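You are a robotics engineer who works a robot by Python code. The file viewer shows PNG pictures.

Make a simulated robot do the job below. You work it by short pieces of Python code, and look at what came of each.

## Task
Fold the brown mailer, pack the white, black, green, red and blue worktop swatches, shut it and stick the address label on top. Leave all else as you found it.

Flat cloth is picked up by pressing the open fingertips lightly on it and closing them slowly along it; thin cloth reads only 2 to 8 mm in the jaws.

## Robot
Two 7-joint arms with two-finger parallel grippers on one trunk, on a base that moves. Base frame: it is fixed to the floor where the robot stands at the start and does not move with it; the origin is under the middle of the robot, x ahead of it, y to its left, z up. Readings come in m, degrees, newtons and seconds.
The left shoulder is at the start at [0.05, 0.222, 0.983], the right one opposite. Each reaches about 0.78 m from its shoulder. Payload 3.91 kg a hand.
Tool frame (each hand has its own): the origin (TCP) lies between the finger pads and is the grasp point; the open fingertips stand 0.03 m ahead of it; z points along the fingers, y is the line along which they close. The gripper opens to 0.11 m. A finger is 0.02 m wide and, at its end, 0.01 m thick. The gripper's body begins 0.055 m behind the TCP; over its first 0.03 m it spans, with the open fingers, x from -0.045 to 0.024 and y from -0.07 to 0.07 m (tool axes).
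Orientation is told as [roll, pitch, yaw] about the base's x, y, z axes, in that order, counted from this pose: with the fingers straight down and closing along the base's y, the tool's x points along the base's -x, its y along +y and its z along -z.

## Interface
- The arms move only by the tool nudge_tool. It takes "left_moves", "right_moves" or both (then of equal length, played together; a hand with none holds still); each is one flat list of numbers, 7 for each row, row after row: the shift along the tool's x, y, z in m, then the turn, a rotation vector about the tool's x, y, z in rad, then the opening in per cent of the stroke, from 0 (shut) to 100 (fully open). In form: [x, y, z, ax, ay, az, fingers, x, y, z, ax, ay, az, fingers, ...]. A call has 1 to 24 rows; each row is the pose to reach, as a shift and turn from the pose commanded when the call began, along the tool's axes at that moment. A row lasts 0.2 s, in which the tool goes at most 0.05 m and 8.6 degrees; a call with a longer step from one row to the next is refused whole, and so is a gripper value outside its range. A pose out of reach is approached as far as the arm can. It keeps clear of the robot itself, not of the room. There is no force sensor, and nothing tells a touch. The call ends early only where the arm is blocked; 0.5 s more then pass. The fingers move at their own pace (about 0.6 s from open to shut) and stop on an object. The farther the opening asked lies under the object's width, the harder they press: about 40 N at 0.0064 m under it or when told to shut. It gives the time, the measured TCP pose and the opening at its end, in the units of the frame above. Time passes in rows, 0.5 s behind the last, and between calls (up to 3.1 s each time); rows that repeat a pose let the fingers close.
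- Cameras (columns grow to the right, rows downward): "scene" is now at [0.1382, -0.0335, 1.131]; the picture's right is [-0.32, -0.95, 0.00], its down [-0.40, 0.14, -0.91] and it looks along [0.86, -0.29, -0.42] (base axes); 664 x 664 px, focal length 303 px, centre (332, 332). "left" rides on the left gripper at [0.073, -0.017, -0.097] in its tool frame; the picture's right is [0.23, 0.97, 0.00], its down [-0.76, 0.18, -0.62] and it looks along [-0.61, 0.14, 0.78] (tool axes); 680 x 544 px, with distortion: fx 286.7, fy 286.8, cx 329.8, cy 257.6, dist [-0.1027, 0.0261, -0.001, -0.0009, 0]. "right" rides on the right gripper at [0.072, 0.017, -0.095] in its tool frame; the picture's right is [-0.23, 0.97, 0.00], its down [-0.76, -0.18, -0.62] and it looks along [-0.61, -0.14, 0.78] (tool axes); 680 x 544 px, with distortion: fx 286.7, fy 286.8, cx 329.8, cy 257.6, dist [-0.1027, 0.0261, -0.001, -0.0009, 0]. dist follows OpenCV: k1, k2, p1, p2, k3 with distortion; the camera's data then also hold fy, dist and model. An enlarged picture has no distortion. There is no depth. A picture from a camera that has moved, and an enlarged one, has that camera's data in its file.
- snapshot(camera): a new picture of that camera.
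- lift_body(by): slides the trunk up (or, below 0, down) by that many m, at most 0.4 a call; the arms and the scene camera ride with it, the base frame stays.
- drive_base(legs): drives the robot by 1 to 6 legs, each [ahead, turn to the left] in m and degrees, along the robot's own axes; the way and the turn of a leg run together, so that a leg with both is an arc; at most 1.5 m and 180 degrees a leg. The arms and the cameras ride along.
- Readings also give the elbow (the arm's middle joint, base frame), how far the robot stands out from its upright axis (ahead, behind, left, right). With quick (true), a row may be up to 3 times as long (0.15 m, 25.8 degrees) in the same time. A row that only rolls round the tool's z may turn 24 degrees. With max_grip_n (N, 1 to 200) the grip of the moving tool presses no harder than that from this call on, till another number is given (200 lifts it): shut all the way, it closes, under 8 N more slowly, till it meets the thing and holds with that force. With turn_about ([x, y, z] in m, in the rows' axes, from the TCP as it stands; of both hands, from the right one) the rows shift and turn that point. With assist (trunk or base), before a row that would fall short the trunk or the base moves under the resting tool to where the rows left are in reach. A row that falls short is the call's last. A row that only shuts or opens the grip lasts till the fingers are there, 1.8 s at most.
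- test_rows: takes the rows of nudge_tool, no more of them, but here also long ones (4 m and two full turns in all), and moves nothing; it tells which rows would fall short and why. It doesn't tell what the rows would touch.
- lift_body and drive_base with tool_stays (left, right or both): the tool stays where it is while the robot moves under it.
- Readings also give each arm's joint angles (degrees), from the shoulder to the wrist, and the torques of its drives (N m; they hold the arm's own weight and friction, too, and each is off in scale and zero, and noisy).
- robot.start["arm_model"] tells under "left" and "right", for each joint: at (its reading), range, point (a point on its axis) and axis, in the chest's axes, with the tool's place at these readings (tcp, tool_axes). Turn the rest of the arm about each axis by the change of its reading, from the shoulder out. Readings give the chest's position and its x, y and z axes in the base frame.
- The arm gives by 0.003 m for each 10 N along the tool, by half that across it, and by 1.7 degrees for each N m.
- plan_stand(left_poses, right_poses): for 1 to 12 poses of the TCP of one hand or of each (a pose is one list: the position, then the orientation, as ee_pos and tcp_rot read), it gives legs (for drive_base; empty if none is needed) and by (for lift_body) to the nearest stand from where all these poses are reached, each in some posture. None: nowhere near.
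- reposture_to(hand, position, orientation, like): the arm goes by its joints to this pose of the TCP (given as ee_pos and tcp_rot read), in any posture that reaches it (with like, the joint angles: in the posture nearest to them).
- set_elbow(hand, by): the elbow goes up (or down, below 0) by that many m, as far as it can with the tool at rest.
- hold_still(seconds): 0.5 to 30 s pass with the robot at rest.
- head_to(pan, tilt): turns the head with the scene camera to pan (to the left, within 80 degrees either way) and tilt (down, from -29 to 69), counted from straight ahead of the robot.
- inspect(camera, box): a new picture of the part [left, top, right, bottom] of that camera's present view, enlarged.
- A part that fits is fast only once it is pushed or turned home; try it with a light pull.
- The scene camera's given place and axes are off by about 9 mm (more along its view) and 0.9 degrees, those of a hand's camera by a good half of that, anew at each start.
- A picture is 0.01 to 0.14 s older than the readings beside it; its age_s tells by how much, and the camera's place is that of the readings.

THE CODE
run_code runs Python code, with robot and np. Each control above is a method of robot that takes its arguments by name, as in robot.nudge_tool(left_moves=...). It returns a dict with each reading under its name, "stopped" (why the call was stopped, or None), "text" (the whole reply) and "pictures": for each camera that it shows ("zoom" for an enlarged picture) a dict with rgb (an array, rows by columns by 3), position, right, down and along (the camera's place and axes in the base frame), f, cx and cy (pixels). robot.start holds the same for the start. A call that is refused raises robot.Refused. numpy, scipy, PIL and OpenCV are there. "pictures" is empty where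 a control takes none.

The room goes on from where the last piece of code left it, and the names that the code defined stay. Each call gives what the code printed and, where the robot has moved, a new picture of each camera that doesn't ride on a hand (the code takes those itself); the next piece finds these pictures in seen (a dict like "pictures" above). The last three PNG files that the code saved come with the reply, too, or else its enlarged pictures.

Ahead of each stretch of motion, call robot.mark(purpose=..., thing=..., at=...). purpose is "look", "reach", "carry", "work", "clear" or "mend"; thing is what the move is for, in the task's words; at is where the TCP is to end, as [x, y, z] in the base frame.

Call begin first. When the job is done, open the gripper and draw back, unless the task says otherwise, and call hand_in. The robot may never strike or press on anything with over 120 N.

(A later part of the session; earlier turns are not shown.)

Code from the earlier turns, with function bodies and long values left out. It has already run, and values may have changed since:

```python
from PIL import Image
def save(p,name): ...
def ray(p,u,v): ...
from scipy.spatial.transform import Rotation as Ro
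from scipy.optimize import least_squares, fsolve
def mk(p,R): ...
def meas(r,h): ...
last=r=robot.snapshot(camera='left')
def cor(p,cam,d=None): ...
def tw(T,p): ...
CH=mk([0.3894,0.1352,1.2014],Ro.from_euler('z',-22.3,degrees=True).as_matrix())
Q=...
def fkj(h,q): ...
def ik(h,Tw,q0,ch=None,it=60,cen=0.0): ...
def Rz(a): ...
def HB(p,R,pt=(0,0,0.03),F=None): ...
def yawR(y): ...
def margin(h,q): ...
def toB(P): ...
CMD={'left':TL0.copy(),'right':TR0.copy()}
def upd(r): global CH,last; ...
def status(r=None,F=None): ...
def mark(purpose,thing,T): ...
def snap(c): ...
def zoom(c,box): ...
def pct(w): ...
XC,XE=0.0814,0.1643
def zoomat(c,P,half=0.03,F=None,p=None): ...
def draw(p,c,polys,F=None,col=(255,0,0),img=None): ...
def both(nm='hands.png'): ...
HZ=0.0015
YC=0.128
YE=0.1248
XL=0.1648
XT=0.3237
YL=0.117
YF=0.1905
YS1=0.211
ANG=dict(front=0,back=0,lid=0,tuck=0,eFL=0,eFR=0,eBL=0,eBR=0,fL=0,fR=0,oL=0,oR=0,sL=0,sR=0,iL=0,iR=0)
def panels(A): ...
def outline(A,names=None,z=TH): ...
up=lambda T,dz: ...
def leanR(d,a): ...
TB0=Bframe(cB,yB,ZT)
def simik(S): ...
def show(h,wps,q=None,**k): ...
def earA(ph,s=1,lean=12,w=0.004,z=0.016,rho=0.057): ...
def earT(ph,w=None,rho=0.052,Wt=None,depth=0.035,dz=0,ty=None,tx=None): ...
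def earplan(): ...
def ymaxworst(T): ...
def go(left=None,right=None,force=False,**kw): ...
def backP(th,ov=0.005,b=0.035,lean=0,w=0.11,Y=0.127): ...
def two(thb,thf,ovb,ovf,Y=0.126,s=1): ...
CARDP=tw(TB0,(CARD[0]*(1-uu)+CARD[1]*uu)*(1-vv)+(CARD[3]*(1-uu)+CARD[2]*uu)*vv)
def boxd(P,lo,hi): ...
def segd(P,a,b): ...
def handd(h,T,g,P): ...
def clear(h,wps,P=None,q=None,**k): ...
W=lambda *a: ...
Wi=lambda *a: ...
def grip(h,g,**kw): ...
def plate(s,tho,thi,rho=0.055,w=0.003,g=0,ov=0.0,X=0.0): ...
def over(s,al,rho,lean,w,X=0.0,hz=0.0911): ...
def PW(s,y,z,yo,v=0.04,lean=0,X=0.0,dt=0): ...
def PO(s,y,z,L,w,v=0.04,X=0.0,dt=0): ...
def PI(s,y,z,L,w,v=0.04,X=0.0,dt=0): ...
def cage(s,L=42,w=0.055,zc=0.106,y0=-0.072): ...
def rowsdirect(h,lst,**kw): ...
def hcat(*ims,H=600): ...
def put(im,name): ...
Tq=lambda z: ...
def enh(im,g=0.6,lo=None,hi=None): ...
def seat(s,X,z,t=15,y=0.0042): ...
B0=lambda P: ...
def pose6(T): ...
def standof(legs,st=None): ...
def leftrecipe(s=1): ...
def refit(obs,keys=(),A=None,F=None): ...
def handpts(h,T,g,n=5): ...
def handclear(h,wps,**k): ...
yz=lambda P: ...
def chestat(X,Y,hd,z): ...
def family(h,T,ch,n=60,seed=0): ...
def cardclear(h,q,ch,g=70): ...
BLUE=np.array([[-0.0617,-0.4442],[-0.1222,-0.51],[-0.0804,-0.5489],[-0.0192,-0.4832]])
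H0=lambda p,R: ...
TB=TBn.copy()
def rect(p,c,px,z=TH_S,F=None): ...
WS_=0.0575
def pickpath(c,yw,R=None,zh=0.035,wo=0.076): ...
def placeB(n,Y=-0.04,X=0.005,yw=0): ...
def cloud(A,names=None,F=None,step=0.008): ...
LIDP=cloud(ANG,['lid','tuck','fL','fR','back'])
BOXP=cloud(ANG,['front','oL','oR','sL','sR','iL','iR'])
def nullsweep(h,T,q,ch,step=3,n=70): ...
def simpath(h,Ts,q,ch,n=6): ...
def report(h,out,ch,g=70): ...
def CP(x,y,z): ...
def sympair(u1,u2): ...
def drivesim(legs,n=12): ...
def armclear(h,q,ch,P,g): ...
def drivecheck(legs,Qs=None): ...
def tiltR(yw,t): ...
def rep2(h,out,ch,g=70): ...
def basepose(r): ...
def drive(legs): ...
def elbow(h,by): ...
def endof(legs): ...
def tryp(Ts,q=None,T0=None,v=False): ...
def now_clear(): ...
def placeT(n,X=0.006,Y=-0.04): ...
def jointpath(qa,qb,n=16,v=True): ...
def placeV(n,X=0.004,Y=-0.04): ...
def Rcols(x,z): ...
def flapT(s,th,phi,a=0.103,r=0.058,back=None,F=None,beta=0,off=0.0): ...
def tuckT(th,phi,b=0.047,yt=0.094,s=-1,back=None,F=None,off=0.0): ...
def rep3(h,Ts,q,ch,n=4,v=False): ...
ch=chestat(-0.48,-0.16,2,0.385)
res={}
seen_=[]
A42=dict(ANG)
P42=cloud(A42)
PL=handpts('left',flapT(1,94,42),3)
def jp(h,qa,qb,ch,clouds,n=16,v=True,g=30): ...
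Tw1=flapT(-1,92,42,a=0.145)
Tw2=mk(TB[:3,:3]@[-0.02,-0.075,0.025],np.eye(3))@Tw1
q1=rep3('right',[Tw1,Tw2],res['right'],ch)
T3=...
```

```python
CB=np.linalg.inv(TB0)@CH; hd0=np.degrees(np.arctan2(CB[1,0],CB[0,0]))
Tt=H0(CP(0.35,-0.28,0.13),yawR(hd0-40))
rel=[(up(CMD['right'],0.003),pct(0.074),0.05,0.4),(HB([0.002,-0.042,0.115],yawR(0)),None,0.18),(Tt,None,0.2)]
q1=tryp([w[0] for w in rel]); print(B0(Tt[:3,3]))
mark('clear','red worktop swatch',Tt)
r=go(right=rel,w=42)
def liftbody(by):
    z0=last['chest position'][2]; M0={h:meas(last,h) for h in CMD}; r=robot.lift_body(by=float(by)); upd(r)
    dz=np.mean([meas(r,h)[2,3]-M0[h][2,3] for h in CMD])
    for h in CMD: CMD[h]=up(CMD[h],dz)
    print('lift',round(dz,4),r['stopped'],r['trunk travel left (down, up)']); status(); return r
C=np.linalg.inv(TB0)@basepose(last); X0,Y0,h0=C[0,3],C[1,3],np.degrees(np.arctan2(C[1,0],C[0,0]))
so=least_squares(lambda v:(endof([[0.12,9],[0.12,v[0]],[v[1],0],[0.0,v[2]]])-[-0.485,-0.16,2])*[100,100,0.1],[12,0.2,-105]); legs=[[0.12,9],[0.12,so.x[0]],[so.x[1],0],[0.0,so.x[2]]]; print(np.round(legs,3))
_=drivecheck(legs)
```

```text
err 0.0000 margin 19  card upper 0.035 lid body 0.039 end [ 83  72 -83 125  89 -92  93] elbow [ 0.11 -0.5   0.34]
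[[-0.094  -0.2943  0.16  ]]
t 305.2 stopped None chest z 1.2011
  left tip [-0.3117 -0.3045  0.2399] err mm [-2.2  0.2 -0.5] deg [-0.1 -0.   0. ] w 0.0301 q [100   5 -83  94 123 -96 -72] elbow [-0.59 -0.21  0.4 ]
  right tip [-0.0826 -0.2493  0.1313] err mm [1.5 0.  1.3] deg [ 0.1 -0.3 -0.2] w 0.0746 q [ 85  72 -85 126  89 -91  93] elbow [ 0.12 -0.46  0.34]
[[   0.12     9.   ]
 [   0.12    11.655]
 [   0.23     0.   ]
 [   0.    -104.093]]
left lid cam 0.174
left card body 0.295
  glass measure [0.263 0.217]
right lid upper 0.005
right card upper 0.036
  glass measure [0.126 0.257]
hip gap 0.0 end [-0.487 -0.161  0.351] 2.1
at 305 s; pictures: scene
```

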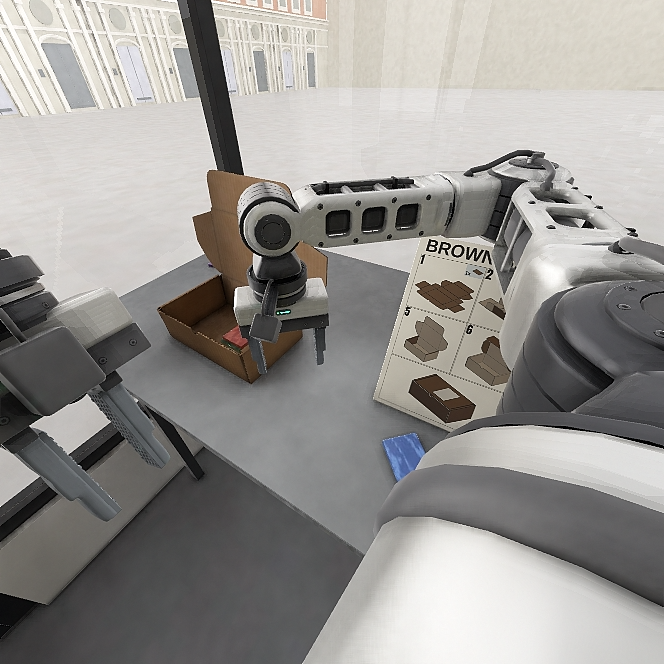

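```python
mark('reach','blue worktop swatch',H0([-0.13,-0.44,0.19],yawR(0)))
r=liftbody(0.034)
C=np.linalg.inv(TB0)@basepose(last); X0,Y0,h0=C[0,3],C[1,3],np.degrees(np.arctan2(C[1,0],C[0,0]))
so=least_squares(lambda v:(endof([[0.02,6.5],[v[0],v[1]],[0.0,v[2]]])-[-0.485,-0.165,3.5])*[100,100,0.1],[0.45,16,-105]); legs=[[0.02,6.5],[so.x[0],so.x[1]],[0.0,so.x[2]]]; print(np.round(legs,3))
_=drivecheck(legs)
chs=drivesim(legs); print('box',min(min(armclear('right',Q['right'],c,BOXP,70).values()) for c in chs))
```

```text
lift 0.0334 None [-0.48, 0.003]
t 306.2 stopped None chest z 1.2344
  left tip [-0.3101 -0.3064  0.273 ] err mm [-0.6 -1.7 -0.8] deg [-0.1 -0.   0. ] w 0.0301 q [100   5 -83  94 123 -96 -72] elbow [-0.59 -0.22  0.44]
  right tip [-0.0814 -0.2504  0.1651] err mm [ 2.6 -1.1  1.6] deg [-0.1  0.1 -0.1] w 0.0746 q [ 86  72 -86 125  89 -91  93] elbow [ 0.12 -0.46  0.38]
[[   0.02     6.5  ]
 [   0.444   18.399]
 [   0.    -106.836]]
left lid cam 0.181
left card body 0.311
  glass measure [0.258 0.212]
right lid upper 0.027
right card upper 0.066
  glass measure [0.152 0.266]
hip gap 0.012 end [-0.488 -0.166  0.385] 3.6
box 0.07918623530474589
at 306 s; pictures: scene
```

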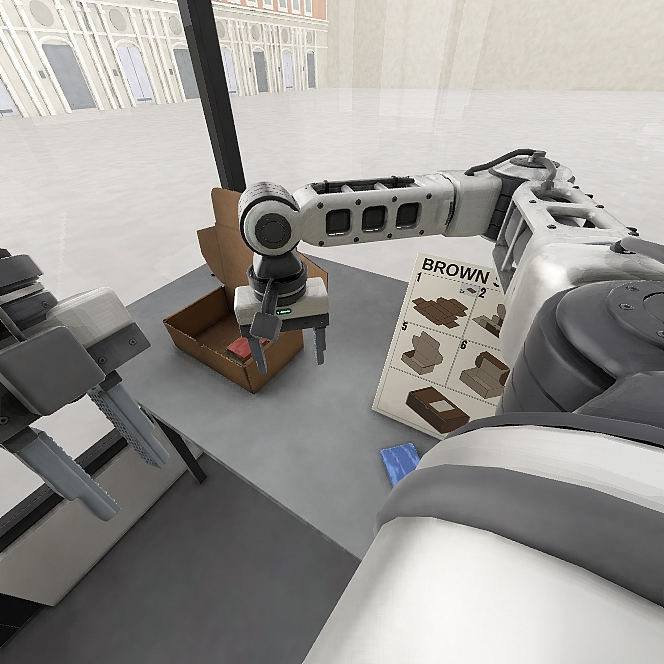

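```python
legs=[[0.02,6.4],[0.444,18.1],[0.0,-105.2]]
r=drive(legs)
r=robot.head_to(pan=5,tilt=46); upd(r)
for h in CMD: CMD[h]=meas(last,h)
a,b=both()
```

```text
stand [-0.4847 -0.1607] 3.9 None
t 313.8 stopped None chest z 1.2353
  left tip [-0.1938 -0.1597  0.2735] err mm [ 3.3 -3.9 -0.3] deg [ 0.1  0.  -0.1] w 0.0301 q [100   4 -83  94 123 -96 -72] elbow [-0.15  0.13  0.44]
  right tip [-0.1074 -0.3776  0.1647] err mm [ 1.6 -7.1  1.2] deg [ 0.1 -0.1 -0.2] w 0.0746 q [ 86  72 -86 125  89 -91  93] elbow [-0.28 -0.61  0.38]
at 315 s; pictures: scene, hands.png
```

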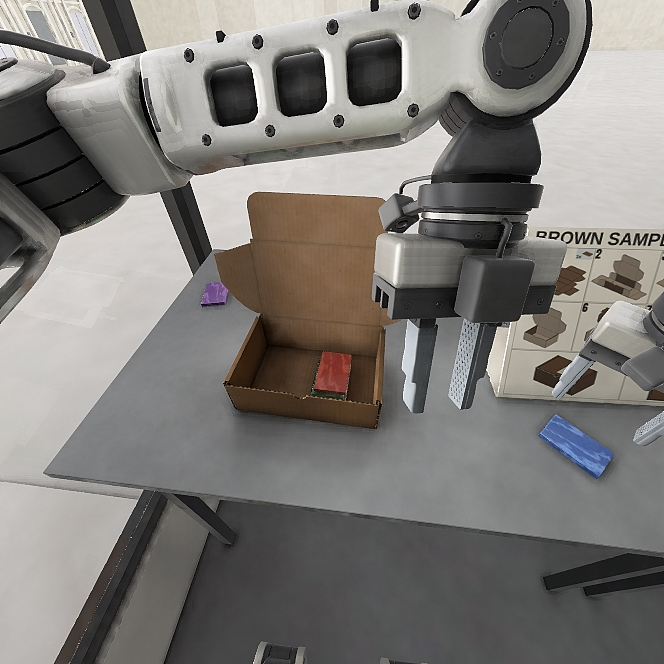

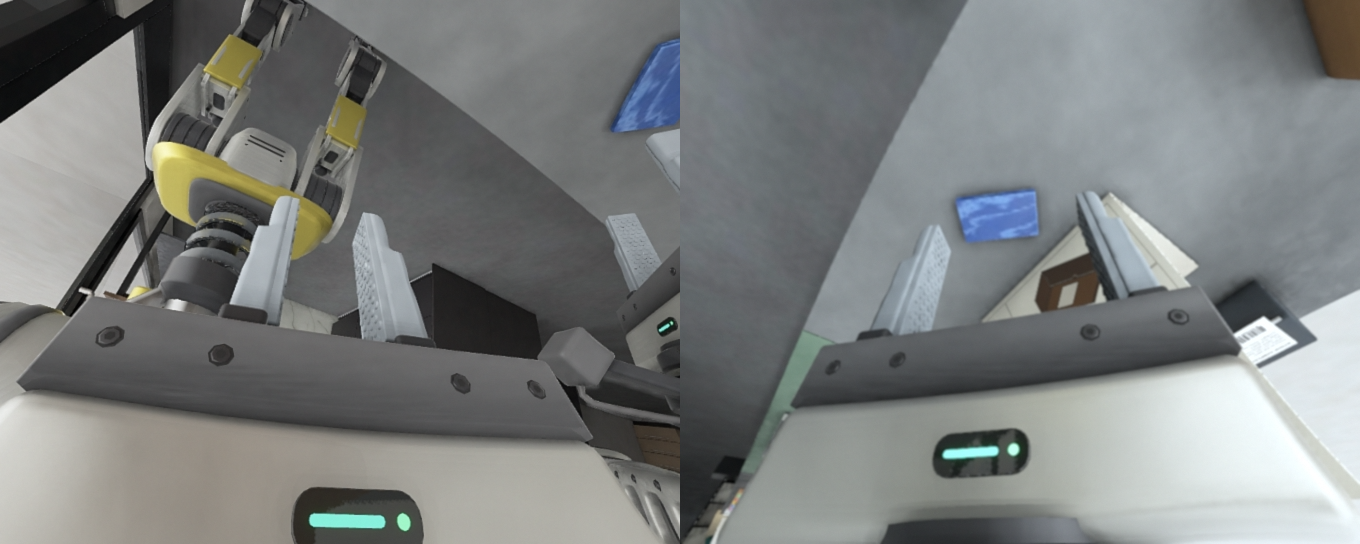

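```python
zb=zoomat('right',[-0.071,-0.496,0.009],0.06,F=TB0); zb2=zoomat('scene',[-0.071,-0.496,0.009],0.06,F=TB0)
bl=[list(p_)+[0.009] for p_ in list(BLUE)+[BLUE[0]]]
put(hcat(draw(zb,'right',[bl],F=TB0),draw(zb2,'scene',[bl],F=TB0),H=545),'zb.png')
cbl=BLUE.mean(0); d_=BLUE[0]-BLUE[1]; ywb=np.degrees(np.arctan2(d_[1],d_[0])); print(cbl,ywb)
Pb=[(H0([cbl[0]-0.012,cbl[1]+0.01,0.09],yawR(15)),pct(0.076),0.2)]+pickpath(cbl,ywb)
TLpre=flapT(1,0,97,a=0.165)
Lw=[(H0([-0.10,0.02,0.28],leanR([-1,0],10)@yawR(-120)),None,0.2),(mk(TB[:3,:3]@[-0.07,0.025,0.015],np.eye(3))@TLpre,None,0.2),(mk(TB[:3,:3]@[0,0.008,0.005],np.eye(3))@TLpre,None,0.12)]
show('left',Lw); clear('left',Lw,P=LIDP); show('right',Pb); clear('right',Pb); print([round(ymaxworst(w[0]),3) for w in Lw])
go(left=Lw,right=Pb,sync=False,test=True)
```

```text
[-0.0709 -0.4966] 47.402926147975435
left n 14 worst 0.0001 margin 11 [ 100.   12.  -98.   17.   99. -104.  -89.] elbow [-0.24  0.12  0.43] [-0.16  0.26  0.45]
left {'fing': 0.037, 'body': 0.043, 'cam': 0.136, 'wrist': 0.073, 'fore': 0.119, 'upper': 0.236}
right n 16 worst 0.0001 margin 20 [ 70.  69. -97. 101.  77. -66.  -9.] elbow [-0.31 -0.66  0.34] [-0.29 -0.65  0.38]
right {'fing': 0.043, 'body': 0.059, 'cam': 0.166, 'wrist': 0.105, 'fore': 0.134, 'upper': 0.38}
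[np.float64(0.253), np.float64(0.244), np.float64(0.126)]
rows 16
 ik left worst 0.0001 margin 11 [ 100.   12.  -98.   17.   99. -104.  -89.] elbow [-0.24  0.12  0.43] [-0.16  0.26  0.45]
 ik right worst 0.0001 margin 20 [ 70.  69. -97. 101.  77. -66.  -9.] elbow [-0.31 -0.66  0.34] [-0.29 -0.65  0.38]
every row is in reach
at 315 s; pictures: scene, zb.png
```

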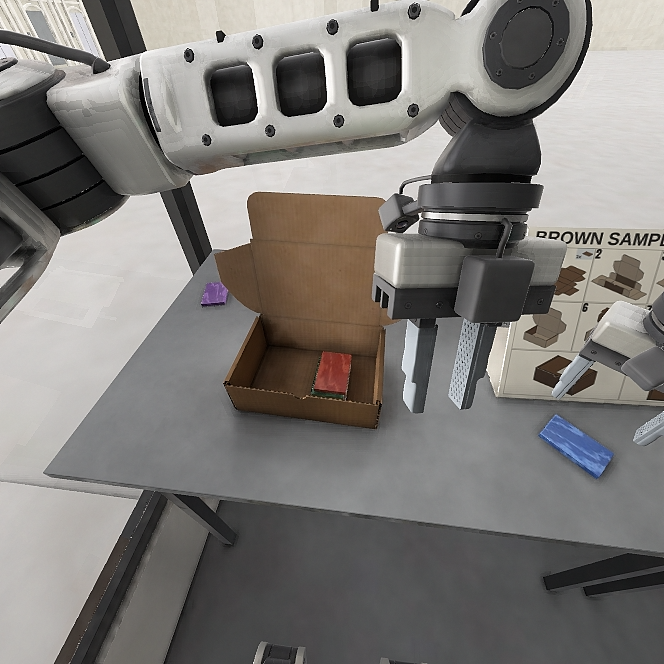

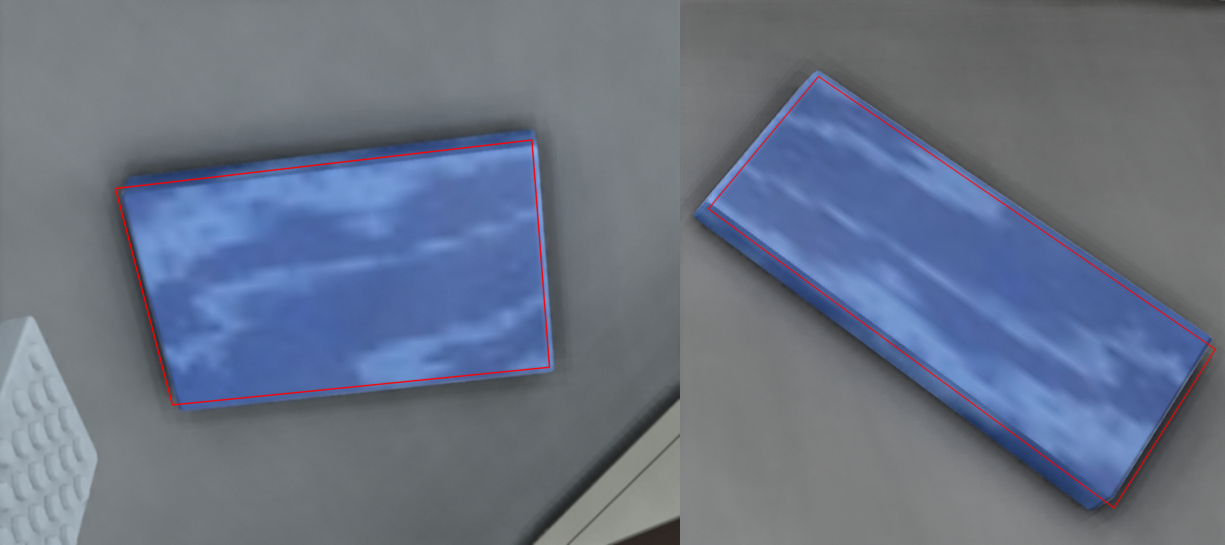

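```python
TLpre=flapT(1,0,97,a=0.125,r=0.10)
Lw=[(H0([-0.10,0.03,0.26],leanR([-1,0],10)@yawR(-120)),None,0.2),(mk(TB[:3,:3]@[-0.07,0.0,0.015],np.eye(3))@TLpre,None,0.2),(TLpre,None,0.12)]
show('left',Lw); clear('left',Lw,P=LIDP)
Pb=[(H0([cbl[0]-0.012,cbl[1]+0.01,0.09],yawR(15)),pct(0.076),0.2)]+pickpath(cbl+[0.001,0.0005],ywb)
mark('reach','blue worktop swatch',Pb[-1][0])
r=go(left=Lw,right=Pb,sync=False,w=42)
assert abs(r['right_grip_width']-WS_)<0.003
z5=0.003+4*0.009
Cb=[(H0([cbl[0],cbl[1],0.03],yawR(ywb)),None,0.1),(H0([-0.08,-0.40,0.10],yawR(32)),None,0.22),(H0([-0.05,-0.22,0.125],yawR(10)),None,0.22),(HB([0.004,-0.043,0.112],yawR(0)),None,0.18),(HB([0.004,-0.04,z5+0.014],yawR(0)),None,0.12),(HB([0.004,-0.04,z5-0.0005],yawR(0)),None,0.03)]
show('right',Cb); clear('right',Cb); clear('right',Cb,P=LIDP); handclear('right',Cb)
mark('carry','blue worktop swatch into the mailer',Cb[-1][0])
r=go(right=Cb,w=42)
a,b=both()
```

```text
left n 15 worst 0.0000 margin 14 [ 96.  19. -99.  24.  98. -99. -89.] elbow [-0.24  0.12  0.41] [-0.16  0.27  0.45]
left {'fing': 0.016, 'body': 0.05, 'cam': 0.135, 'wrist': 0.071, 'fore': 0.105, 'upper': 0.24}
t 319.6 stopped None chest z 1.2377
  left tip [0.1002 0.2168 0.2092] err mm [-0.8 -0.2  0.3] deg [ 0.1 -0.1  0.2] w 0.0301 q [  96   20  -96   27   96 -100  -87] elbow [-0.16  0.21  0.41]
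  right tip [-0.0592 -0.4508  0.0013] err mm [0.6 0.3 1. ] deg [0.3 0.  0.2] w 0.0572 q [ 68  69 -96 101  77 -66  -9] elbow [-0.28 -0.6   0.34]
right n 18 worst 0.0000 margin 22 [ 74.  -1. -92.  61.  77. -81.  67.] elbow [-0.29 -0.65  0.31] [-0.12 -0.34  0.36]
right {'fing': 0.054, 'body': 0.068, 'cam': 0.175, 'wrist': 0.114, 'fore': 0.143, 'upper': 0.218}
right {'fing': 0.068, 'body': 0.041, 'cam': 0.105, 'wrist': 0.045, 'fore': 0.052, 'upper': 0.206}
right {'fing': 0.214, 'body': 0.155, 'cam': 0.211, 'wrist': 0.175, 'fore': 0.175, 'upper': 0.449}
t 323.7 stopped None chest z 1.2367
  left tip [0.101  0.2159 0.2102] err mm [ 0.  -1.1  1.3] deg [ 0.1 -0.1  0.2] w 0.0301 q [  96   20  -96   27   96 -100  -87] elbow [-0.16  0.21  0.41]
  right tip [ 0.0025 -0.0405  0.0393] err mm [-1.5 -0.5  0.8] deg [ 0.3 -0.1  0.1] w 0.0572 q [ 75   0 -92  62  77 -81  67] elbow [-0.12 -0.3   0.31]
at 324 s; pictures: scene, hands.png
```

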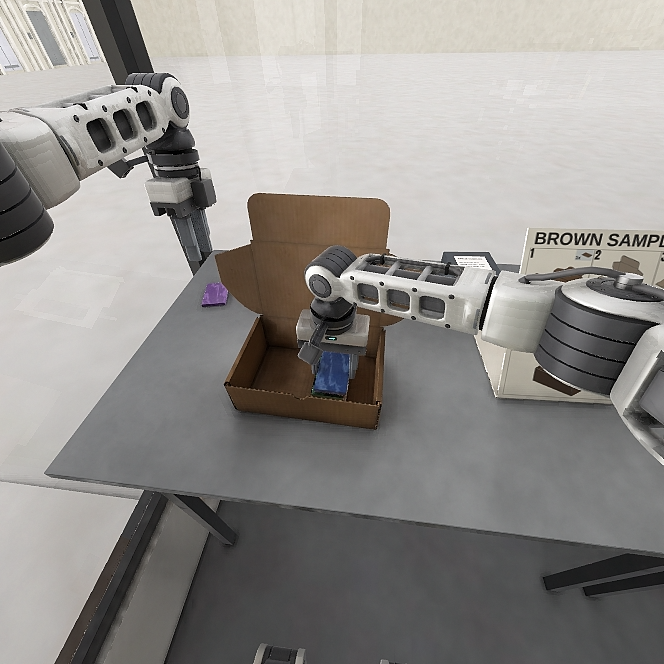

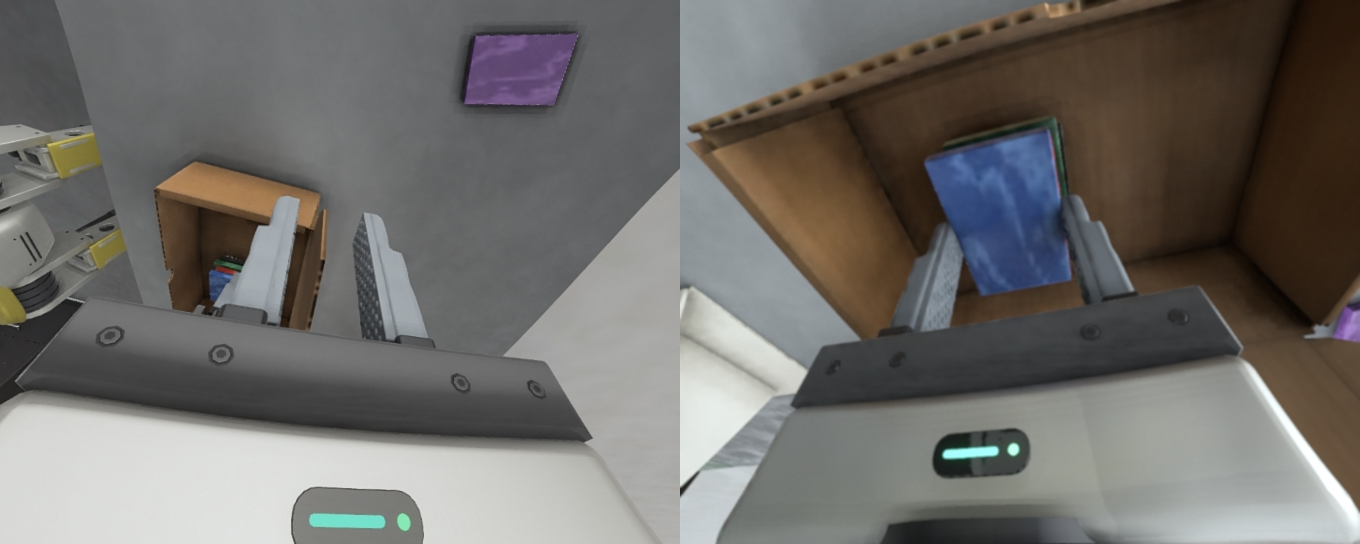

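```python
TRpre=flapT(-1,0,97,a=0.125,r=0.098)
Rw=[(up(CMD['right'],-0.0005),pct(0.072),0.05,0.4),(HB([0.0,-0.042,0.11],yawR(0)),None,0.18),(HB([-0.02,-0.14,0.19],yawR(40)),pct(0.03),0.2),(mk(TB[:3,:3]@[-0.06,0.0,0.008],np.eye(3))@TRpre,None,0.2),(TRpre,None,0.12)]
show('right',Rw); clear('right',Rw); clear('right',Rw,P=LIDP)
mark('reach','mailer: lid side flaps',TRpre)
r=go(right=Rw,w=42)
a,b=both(); zs=zoom('scene',[195,170,445,440]); save(zs,'z0.png')
put(draw(zs,'scene',outline(ANG,['lid','tuck','fR','fL','front','sL','sR'],0.003)),'z.png')
```

```text
right n 19 worst 0.0000 margin 12 [  92.   14.  -84.   47.   91. -102.  -52.] elbow [-0.14 -0.47  0.31] [-0.12 -0.34  0.4 ]
right {'fing': 0.112, 'body': 0.098, 'cam': 0.091, 'wrist': 0.116, 'fore': 0.151, 'upper': 0.219}
right {'fing': 0.013, 'body': 0.041, 'cam': 0.105, 'wrist': 0.045, 'fore': 0.052, 'upper': 0.207}
t 328.2 stopped None chest z 1.2374
  left tip [0.1013 0.2159 0.21  ] err mm [ 0.3 -1.1  1.1] deg [ 0.1 -0.1  0.2] w 0.0301 q [  96   20  -96   27   96 -100  -87] elbow [-0.16  0.21  0.41]
  right tip [ 0.0995 -0.2142  0.207 ] err mm [-1.5  0.8 -1.8] deg [0.5 0.4 0. ] w 0.0298 q [  91   14  -82   48   90 -102  -52] elbow [-0.11 -0.37  0.39]
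at 328 s; pictures: scene, hands.png, z0.png, z.png
```

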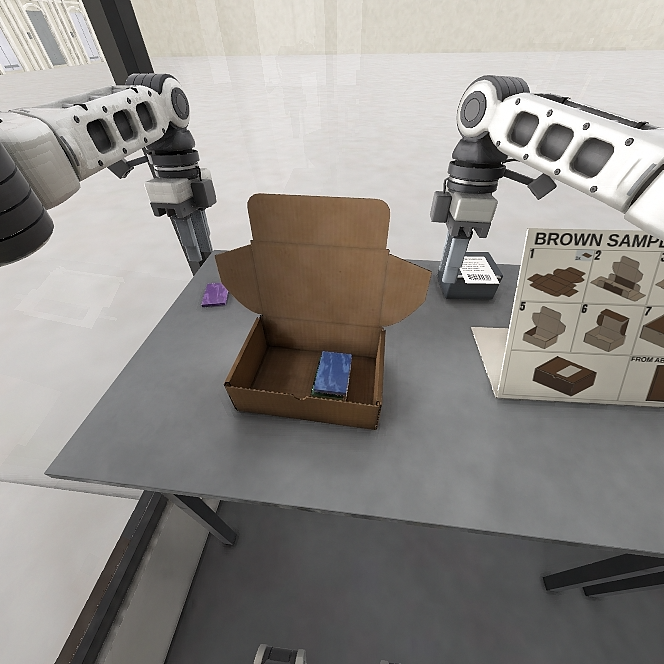

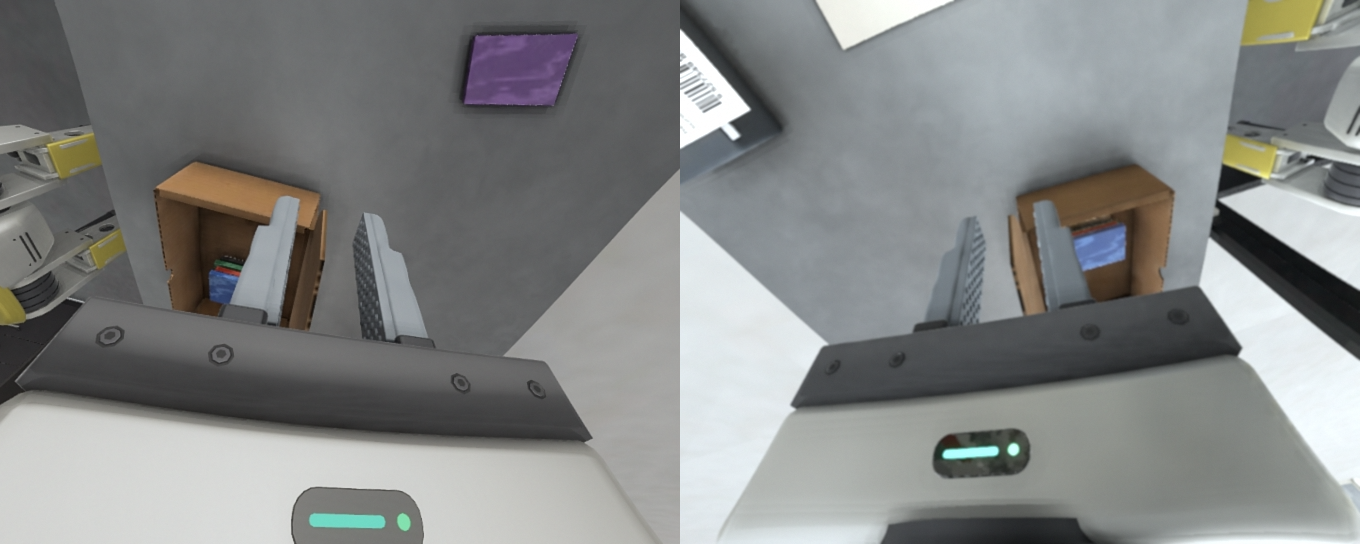

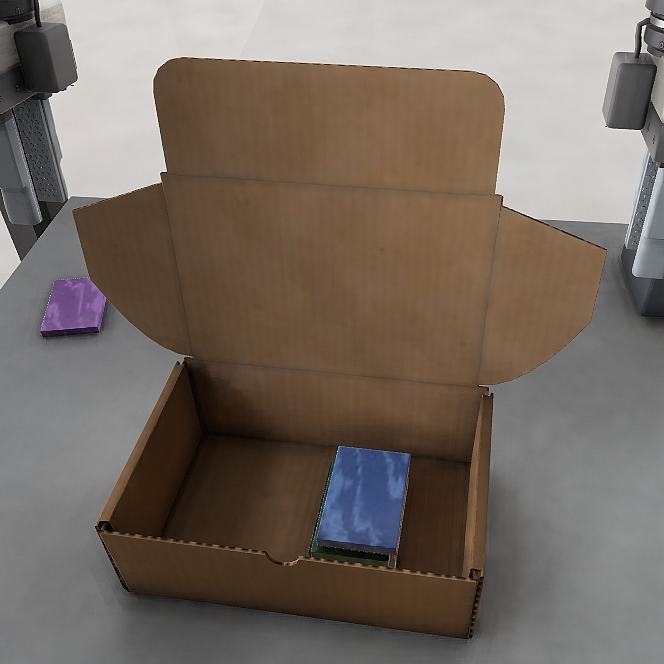

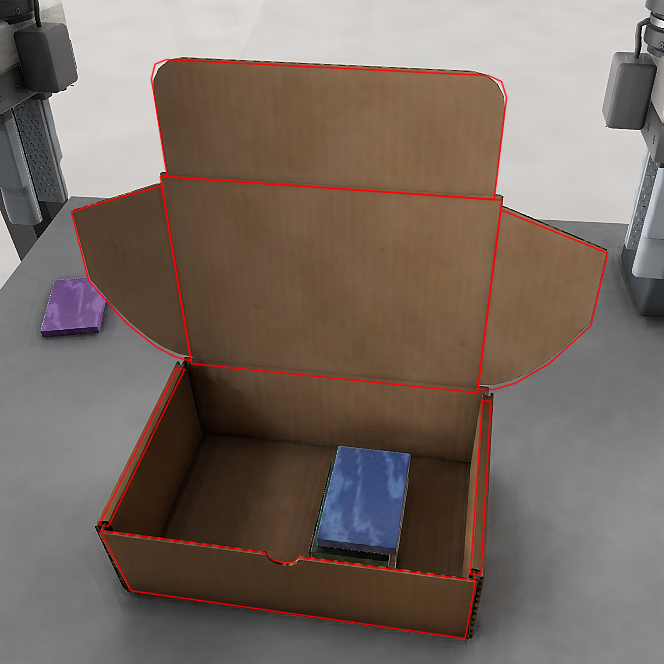

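```python
zl=zoom('left',[145,150,375,334]); zr=zoom('right',[290,150,520,334])
names=['lid','fR','fL','front','back','oL','oR']
put(hcat(zl['rgb'],zr['rgb'],H=545),'z0.png')
put(hcat(draw(zl,'left',outline(ANG,names,0.0015)),draw(zr,'right',outline(ANG,names,0.0015)),H=545),'z.png')
z1=zoom('scene',[240,300,290,350]); z2=zoom('scene',[360,305,410,355]); put(hcat(enh(z1['rgb']),enh(z2['rgb']),H=664),'z1.png')
```

```text
at 328 s; pictures: z0.png, z.png, z1.png
```

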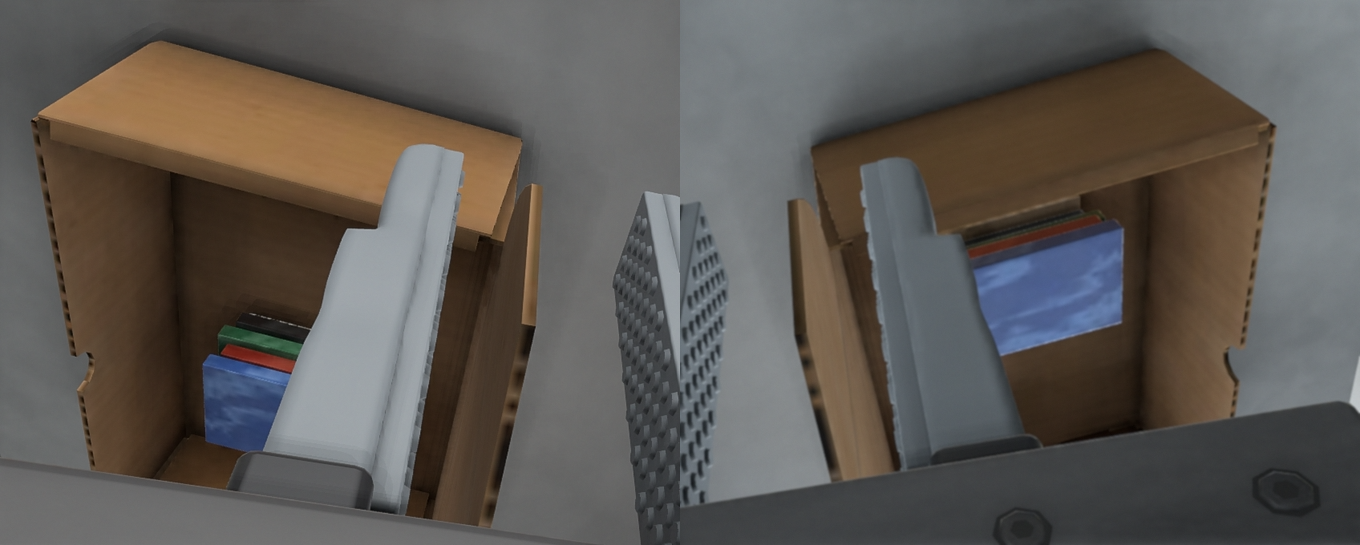

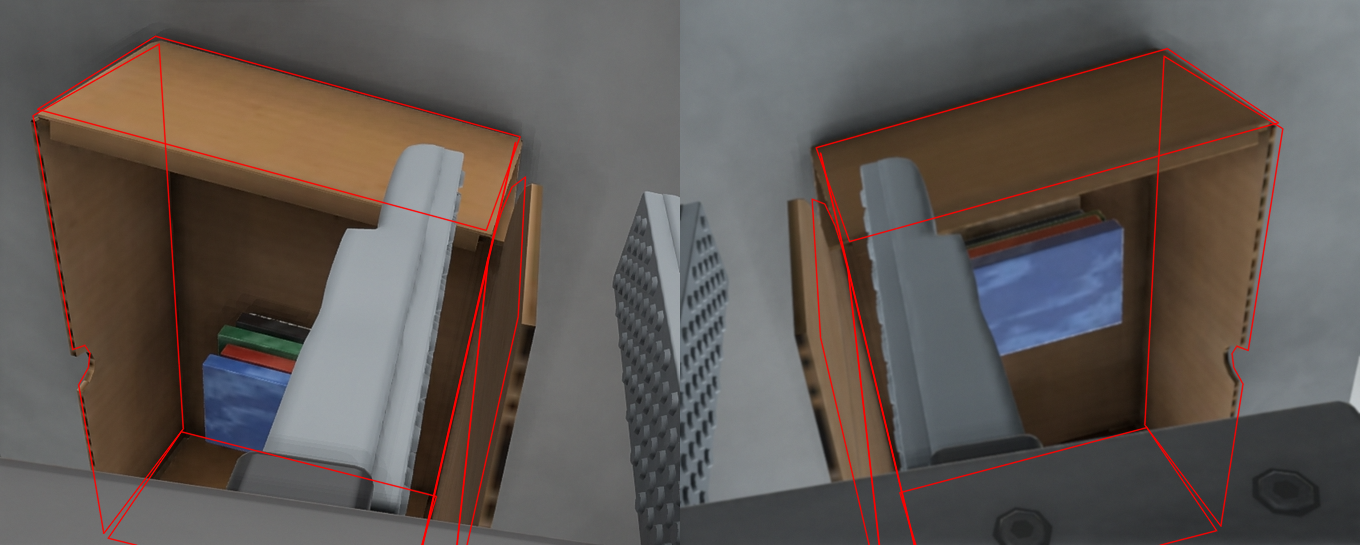

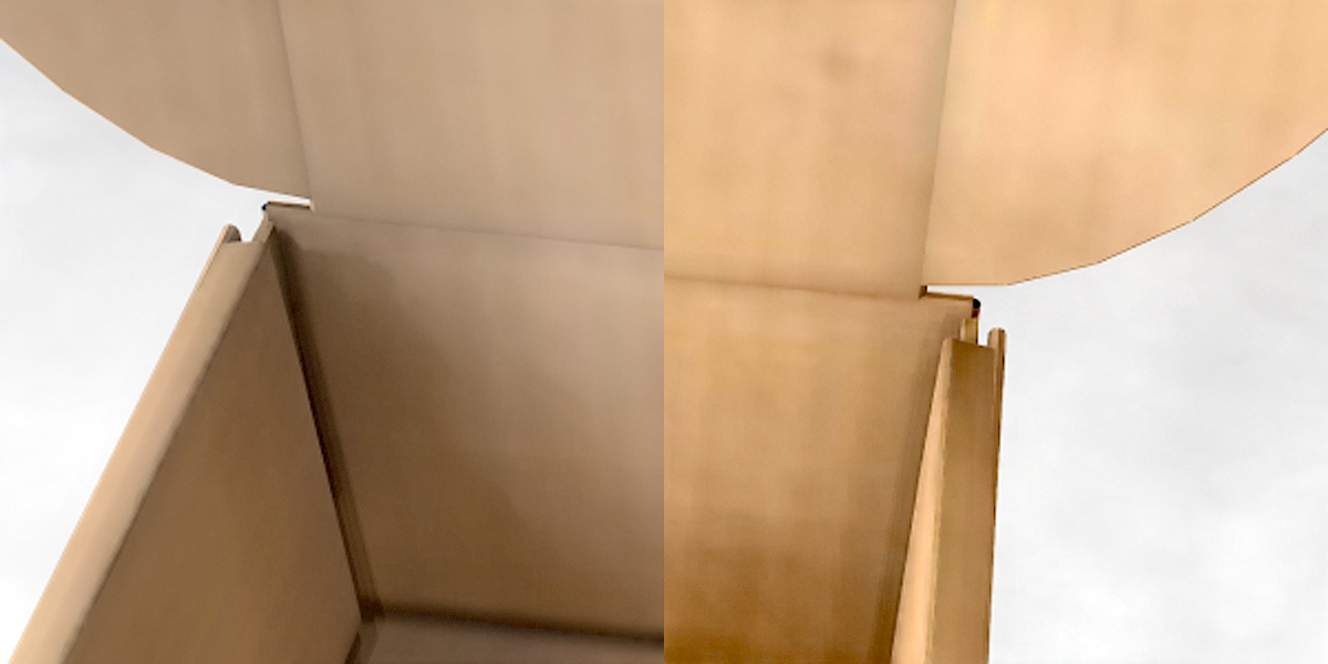

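```python
obs=[(zl,'left','fL',(0.235,YF,0.0015),(535,185)),(zl,'left','fL',(0.292,YF,0.0015),(529,324)),(zl,'left','oL',(-0.0828,YS1,0.0),(39,115)),(zl,'left','oL',(0.0828,YS1,0.0),(504,240)),(zl,'left','oL',(-0.0828,YC,0.0),(160,41)),(zl,'left','oL',(0.0828,YC,0.0),(522,138)),(zl,'left','front',(-XE,YE,0.0015),(34,122)),(zl,'left','front',(-XE,0.011,0.0015),(74,354)),
 (zr,'right','fR',(0.235,-YF,0.0015),(117,200)),(zr,'right','fR',(0.292,-YF,0.0015),(121,337)),(zr,'right','oR',(-0.0828,-YS1,0.0),(589,123)),(zr,'right','oR',(-0.0828,-YC,0.0),(477,48)),(zr,'right','oR',(0.0828,-YC,0.0),(131,147)),(zr,'right','front',(-XE,-YE,0.0015),(593,127)),(zr,'right','front',(-XE,-0.011,0.0015),(564,347)),
 (zs,'scene','lid',(XT,YL,0.0015),(162,172)),(zs,'scene','lid',(XT,-YL,0.0015),(503,196)),(zs,'scene','fL',(0.292,YF,0.003),(73,209)),(zs,'scene','fR',(0.292,-YF,0.003),(607,250)),(z1,'scene','back',(XL,YE,0.0015),(268,205)),(z2,'scene','back',(XL,-YE,0.0015),(312,298))]
TBa,Aa=refit(obs,['front','back','lid','fL','fR'])
for p_,c_,uv in[(z1,'scene',(312,211)),(z2,'scene',(920-664,297)),(z1,'scene',(283,60)),(z2,'scene',(948-664,60))]:
    o,d=ray(cor(p_,c_),*uv); Tl=TBa@panels(Aa)['lid'][0]; Li=np.linalg.inv(Tl); o2=tw(Li,o)[0]; d2=Li[:3,:3]@d; print((o2+d2*(0.003-o2[2])/d2[2]).round(4))
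```

```text
dx,dy mm [ 3.5 -1.3] yaw 0.24 {'front': 86.2, 'back': 86.0, 'lid': -2.4, 'fL': 0.3, 'fR': 0.7} res mm [0.5 0.2 2.4 5.  1.5 1.9 1.1 1.1 0.3 0.6 2.  1.8 2.4 1.3 0.5 1.  0.2 0.4 0.7 0.5 0.4]
[0.1657 0.1176 0.003 ]
[ 0.1655 -0.1163  0.003 ]
[0.1933 0.1181 0.003 ]
[ 0.2073 -0.116   0.003 ]
at 328 s; pictures: none, as the robot has not moved
```

```python
TB=TBa@mk([0,0.0005,0],np.eye(3)); ANG.update(front=86.2,back=86.0,lid=-2.4); LIDP=cloud(ANG,['lid','tuck','fL','fR','back'])
ph0=96.4
def pinchW(s): return [(flapT(s,0,ph0,a=0.108,r=0.075),pct(0.024),0.08),(flapT(s,0,ph0),pct(0.018),0.05),(flapT(s,0,ph0),0,0.05,0.5)]
def foldW(s): return [(flapT(s,t,p),None,0.06) for t,p in[(8,ph0),(18,ph0),(32,95),(48,93),(64,91),(80,88),(92,84),(95,79)]]
for h,s_ in(('left',1),('right',-1)): show(h,pinchW(s_)+foldW(s_))
mark('reach','mailer: lid side flaps',flapT(-1,0,ph0))
r=go(left=pinchW(1),right=pinchW(-1))
assert max(r['left_grip_width'],r['right_grip_width'])<0.004 and min(r['left_grip_width'],r['right_grip_width'])>0.0008
mark('work','mailer: fold lid side flaps in',flapT(-1,95,79))
r=go(left=foldW(1),right=foldW(-1),w=32)
a,b=both(); zs=zoom('scene',[195,170,445,440])
A=dict(ANG); A.update(lid=180-86-79,fL=95,fR=95); put(hcat(zs['rgb'],draw(zs,'scene',outline(A,['lid','tuck','fR','fL','front','sL','sR'],0.0015)),H=664),'z.png')
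```

```text
left n 20 worst 0.0001 margin 17 [ 97.  45. -98.  98.  86. -79.  56.] elbow [-0.24  0.16  0.4 ] [-0.17  0.27  0.41]
right n 20 worst 0.0001 margin 14 [ 86.  17. -84.  89.  75. -92.  80.] elbow [-0.13 -0.43  0.37] [-0.12 -0.38  0.39]
t 330.2 stopped None chest z 1.2374
  left tip [0.0984 0.1739 0.188 ] err mm [-0.3 -1.1  0.9] deg [ 0.3 -0.  -0.1] w 0.0021 q [ 93  20 -95  36  96 -97 -78] elbow [-0.17  0.21  0.4 ]
  right tip [ 0.0986 -0.1751  0.1862] err mm [-0.1 -0.1 -0.9] deg [0.2 0.  0.1] w 0.0018 q [  89    8  -82   43   87 -100  -52] elbow [-0.12 -0.34  0.38]
t 333.9 stopped None chest z 1.2326
  left tip [0.0094 0.1124 0.1768] err mm [-1.4  0.5  2. ] deg [ 0.1  0.3 -0.1] w 0.0019 q [ 100   44 -102   99   88  -77   56] elbow [-0.23  0.32  0.42]
  right tip [ 0.0109 -0.1118  0.1746] err mm [ 0.1  0.1 -0.2] deg [ 0.1 -0.1 -0.2] w 0.0019 q [ 89  18 -87  90  78 -90  81] elbow [-0.12 -0.39  0.38]
at 334 s; pictures: scene, hands.png, z.png
```

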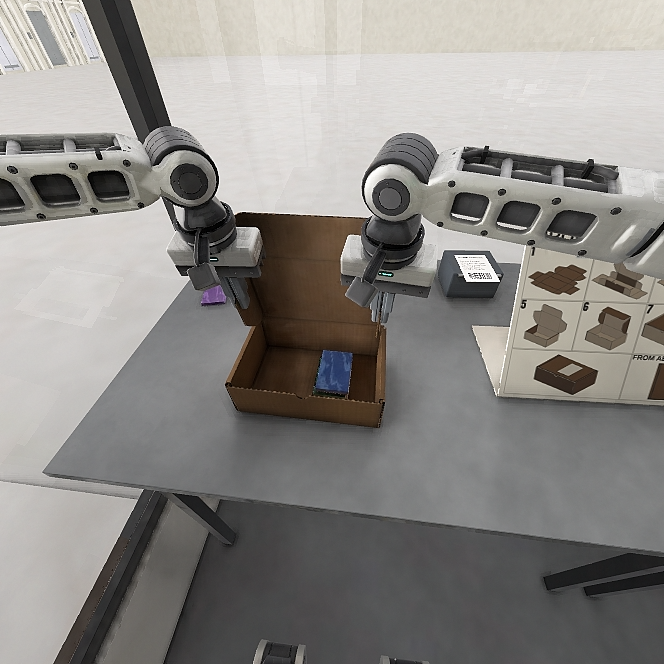

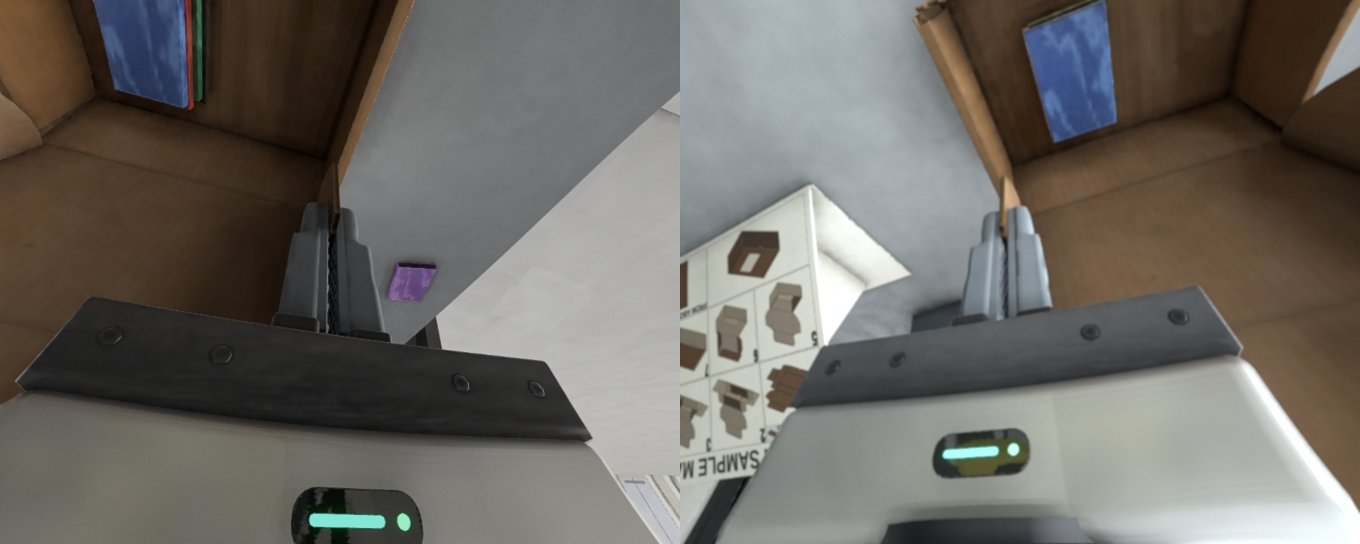

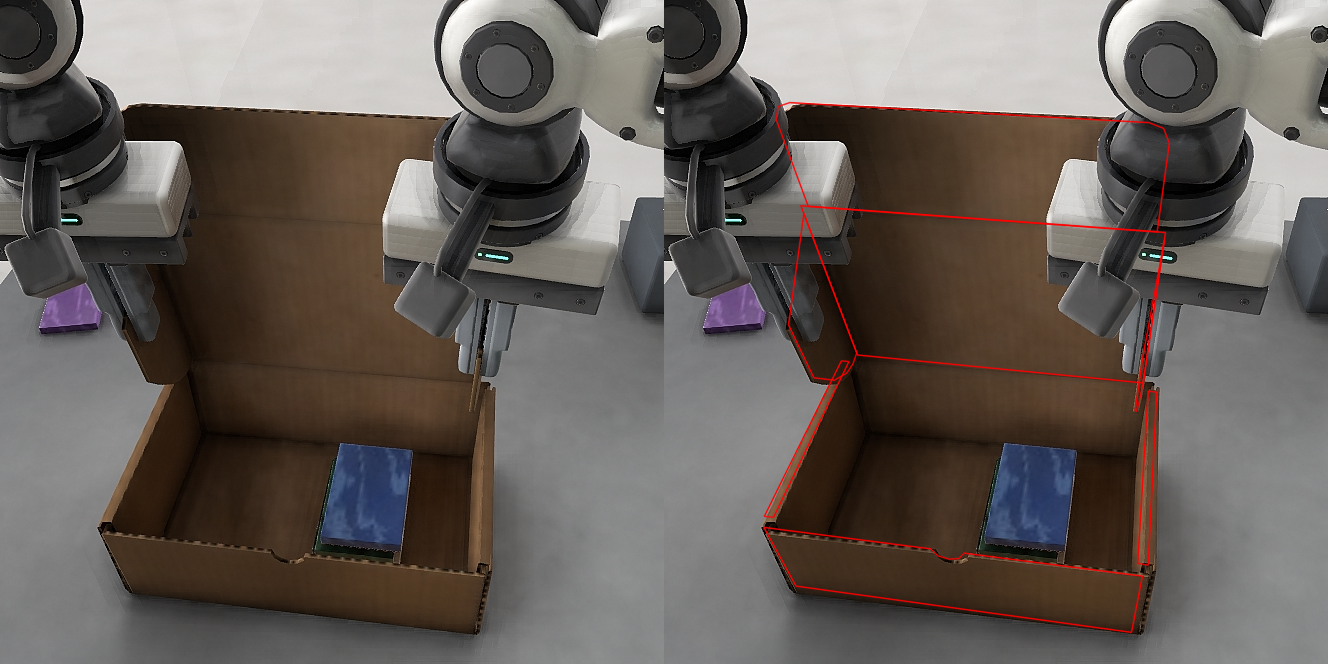

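```python
status()
print(ANG); print(TB)
```

```text
t 333.9 stopped None chest z 1.2326
  left tip [0.0094 0.1124 0.1768] err mm [-1.4  0.5  2. ] deg [ 0.1  0.3 -0.1] w 0.0019 q [ 100   44 -102   99   88  -77   56] elbow [-0.23  0.32  0.42]
  right tip [ 0.0109 -0.1118  0.1746] err mm [ 0.1  0.1 -0.2] deg [ 0.1 -0.1 -0.2] w 0.0019 q [ 89  18 -87  90  78 -90  81] elbow [-0.12 -0.39  0.38]
{'front': 86.2, 'back': 86.0, 'lid': -2.4, 'tuck': 0, 'eFL': 90, 'eFR': 90, 'eBL': 90, 'eBR': 90, 'fL': 0, 'fR': 0, 'oL': 90, 'oR': 90, 'sL': 88, 'sR': 88, 'iL': 92, 'iR': 92}
[[ 0.9212  0.3891  0.      0.7685]
 [-0.3891  0.9212  0.      0.0065]
 [ 0.      0.      1.      0.8498]
 [ 0.      0.      0.      1.    ]]
at 334 s; pictures: none, as the robot has not moved
```

```python
A=dict(ANG); A['lid']=180-A['back']-79; A['fL']=A['fR']=95
s0=snap('scene'); a0,b0=both()
z0=zoomat('scene',[0.02,0,0.16],0.22)
im=draw(z0,'scene',outline(A,['front','back','lid','tuck','fL','fR','sL','sR']))
Image.fromarray(np.hstack([z0['rgb'],im])).save('ov.png')
```

```text
at 334 s; pictures: hands.png, ov.png
```

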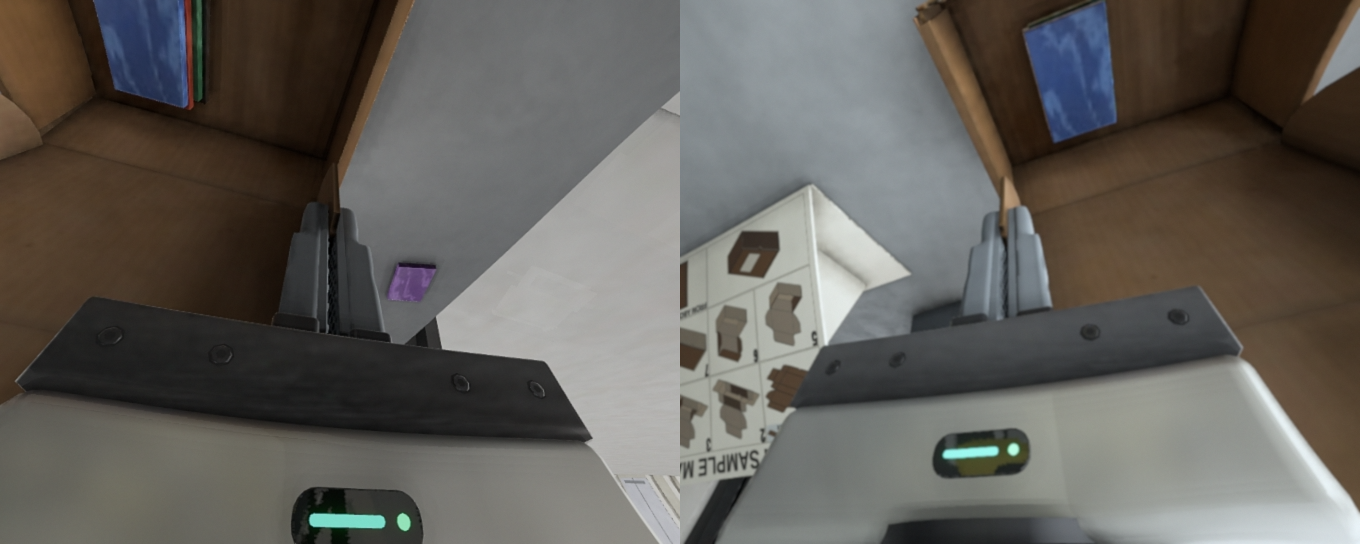

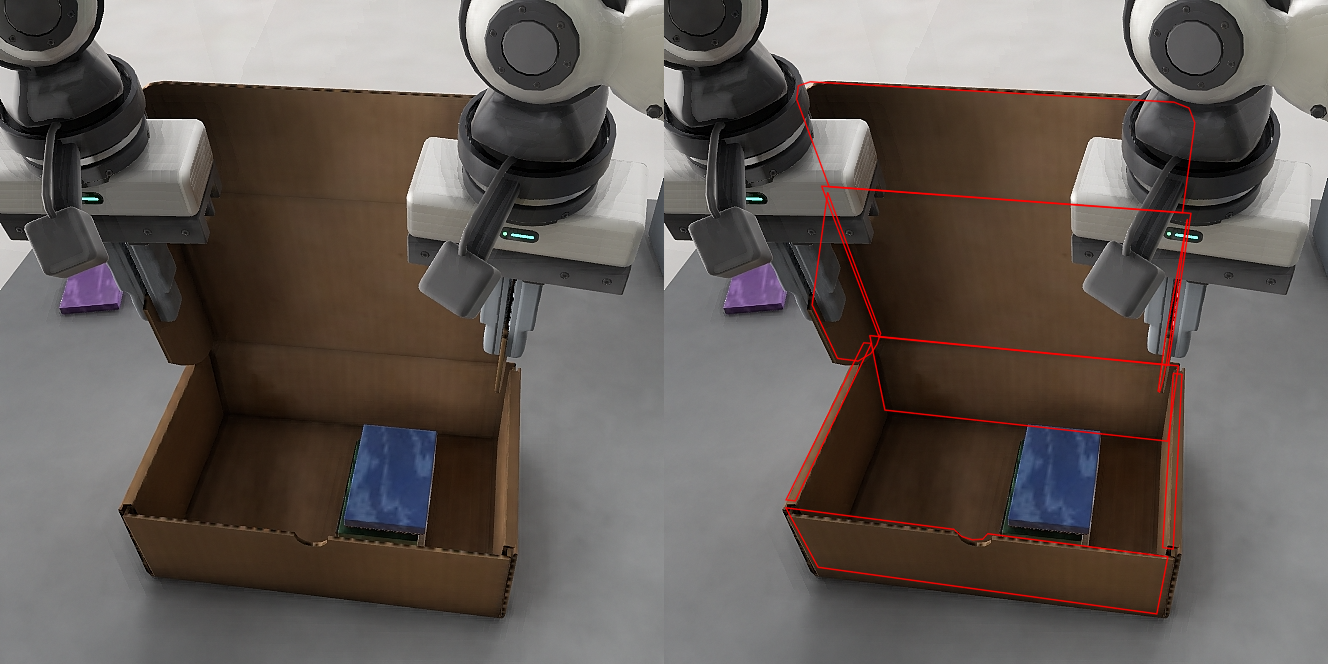

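```python
zs=[zoomat('scene',P,0.04) for P in([-0.08,0.13,0.05],[-0.08,-0.13,0.05],[0.07,0.12,0.1],[0.07,-0.12,0.1])]
ims=[draw(z,'scene',outline(A,['front','back','lid','fL','fR','sL','sR','oL','oR'])) for z in zs]
Image.fromarray(np.vstack([np.hstack([enh(zs[0]['rgb']),enh(zs[1]['rgb'])]),np.hstack([enh(ims[0]),enh(ims[1])])])).save('a.png')
Image.fromarray(np.vstack([np.hstack([enh(zs[2]['rgb']),enh(zs[3]['rgb'])]),np.hstack([enh(ims[2]),enh(ims[3])])])).save('b.png')
```

```text
at 334 s; pictures: a.png, b.png
```

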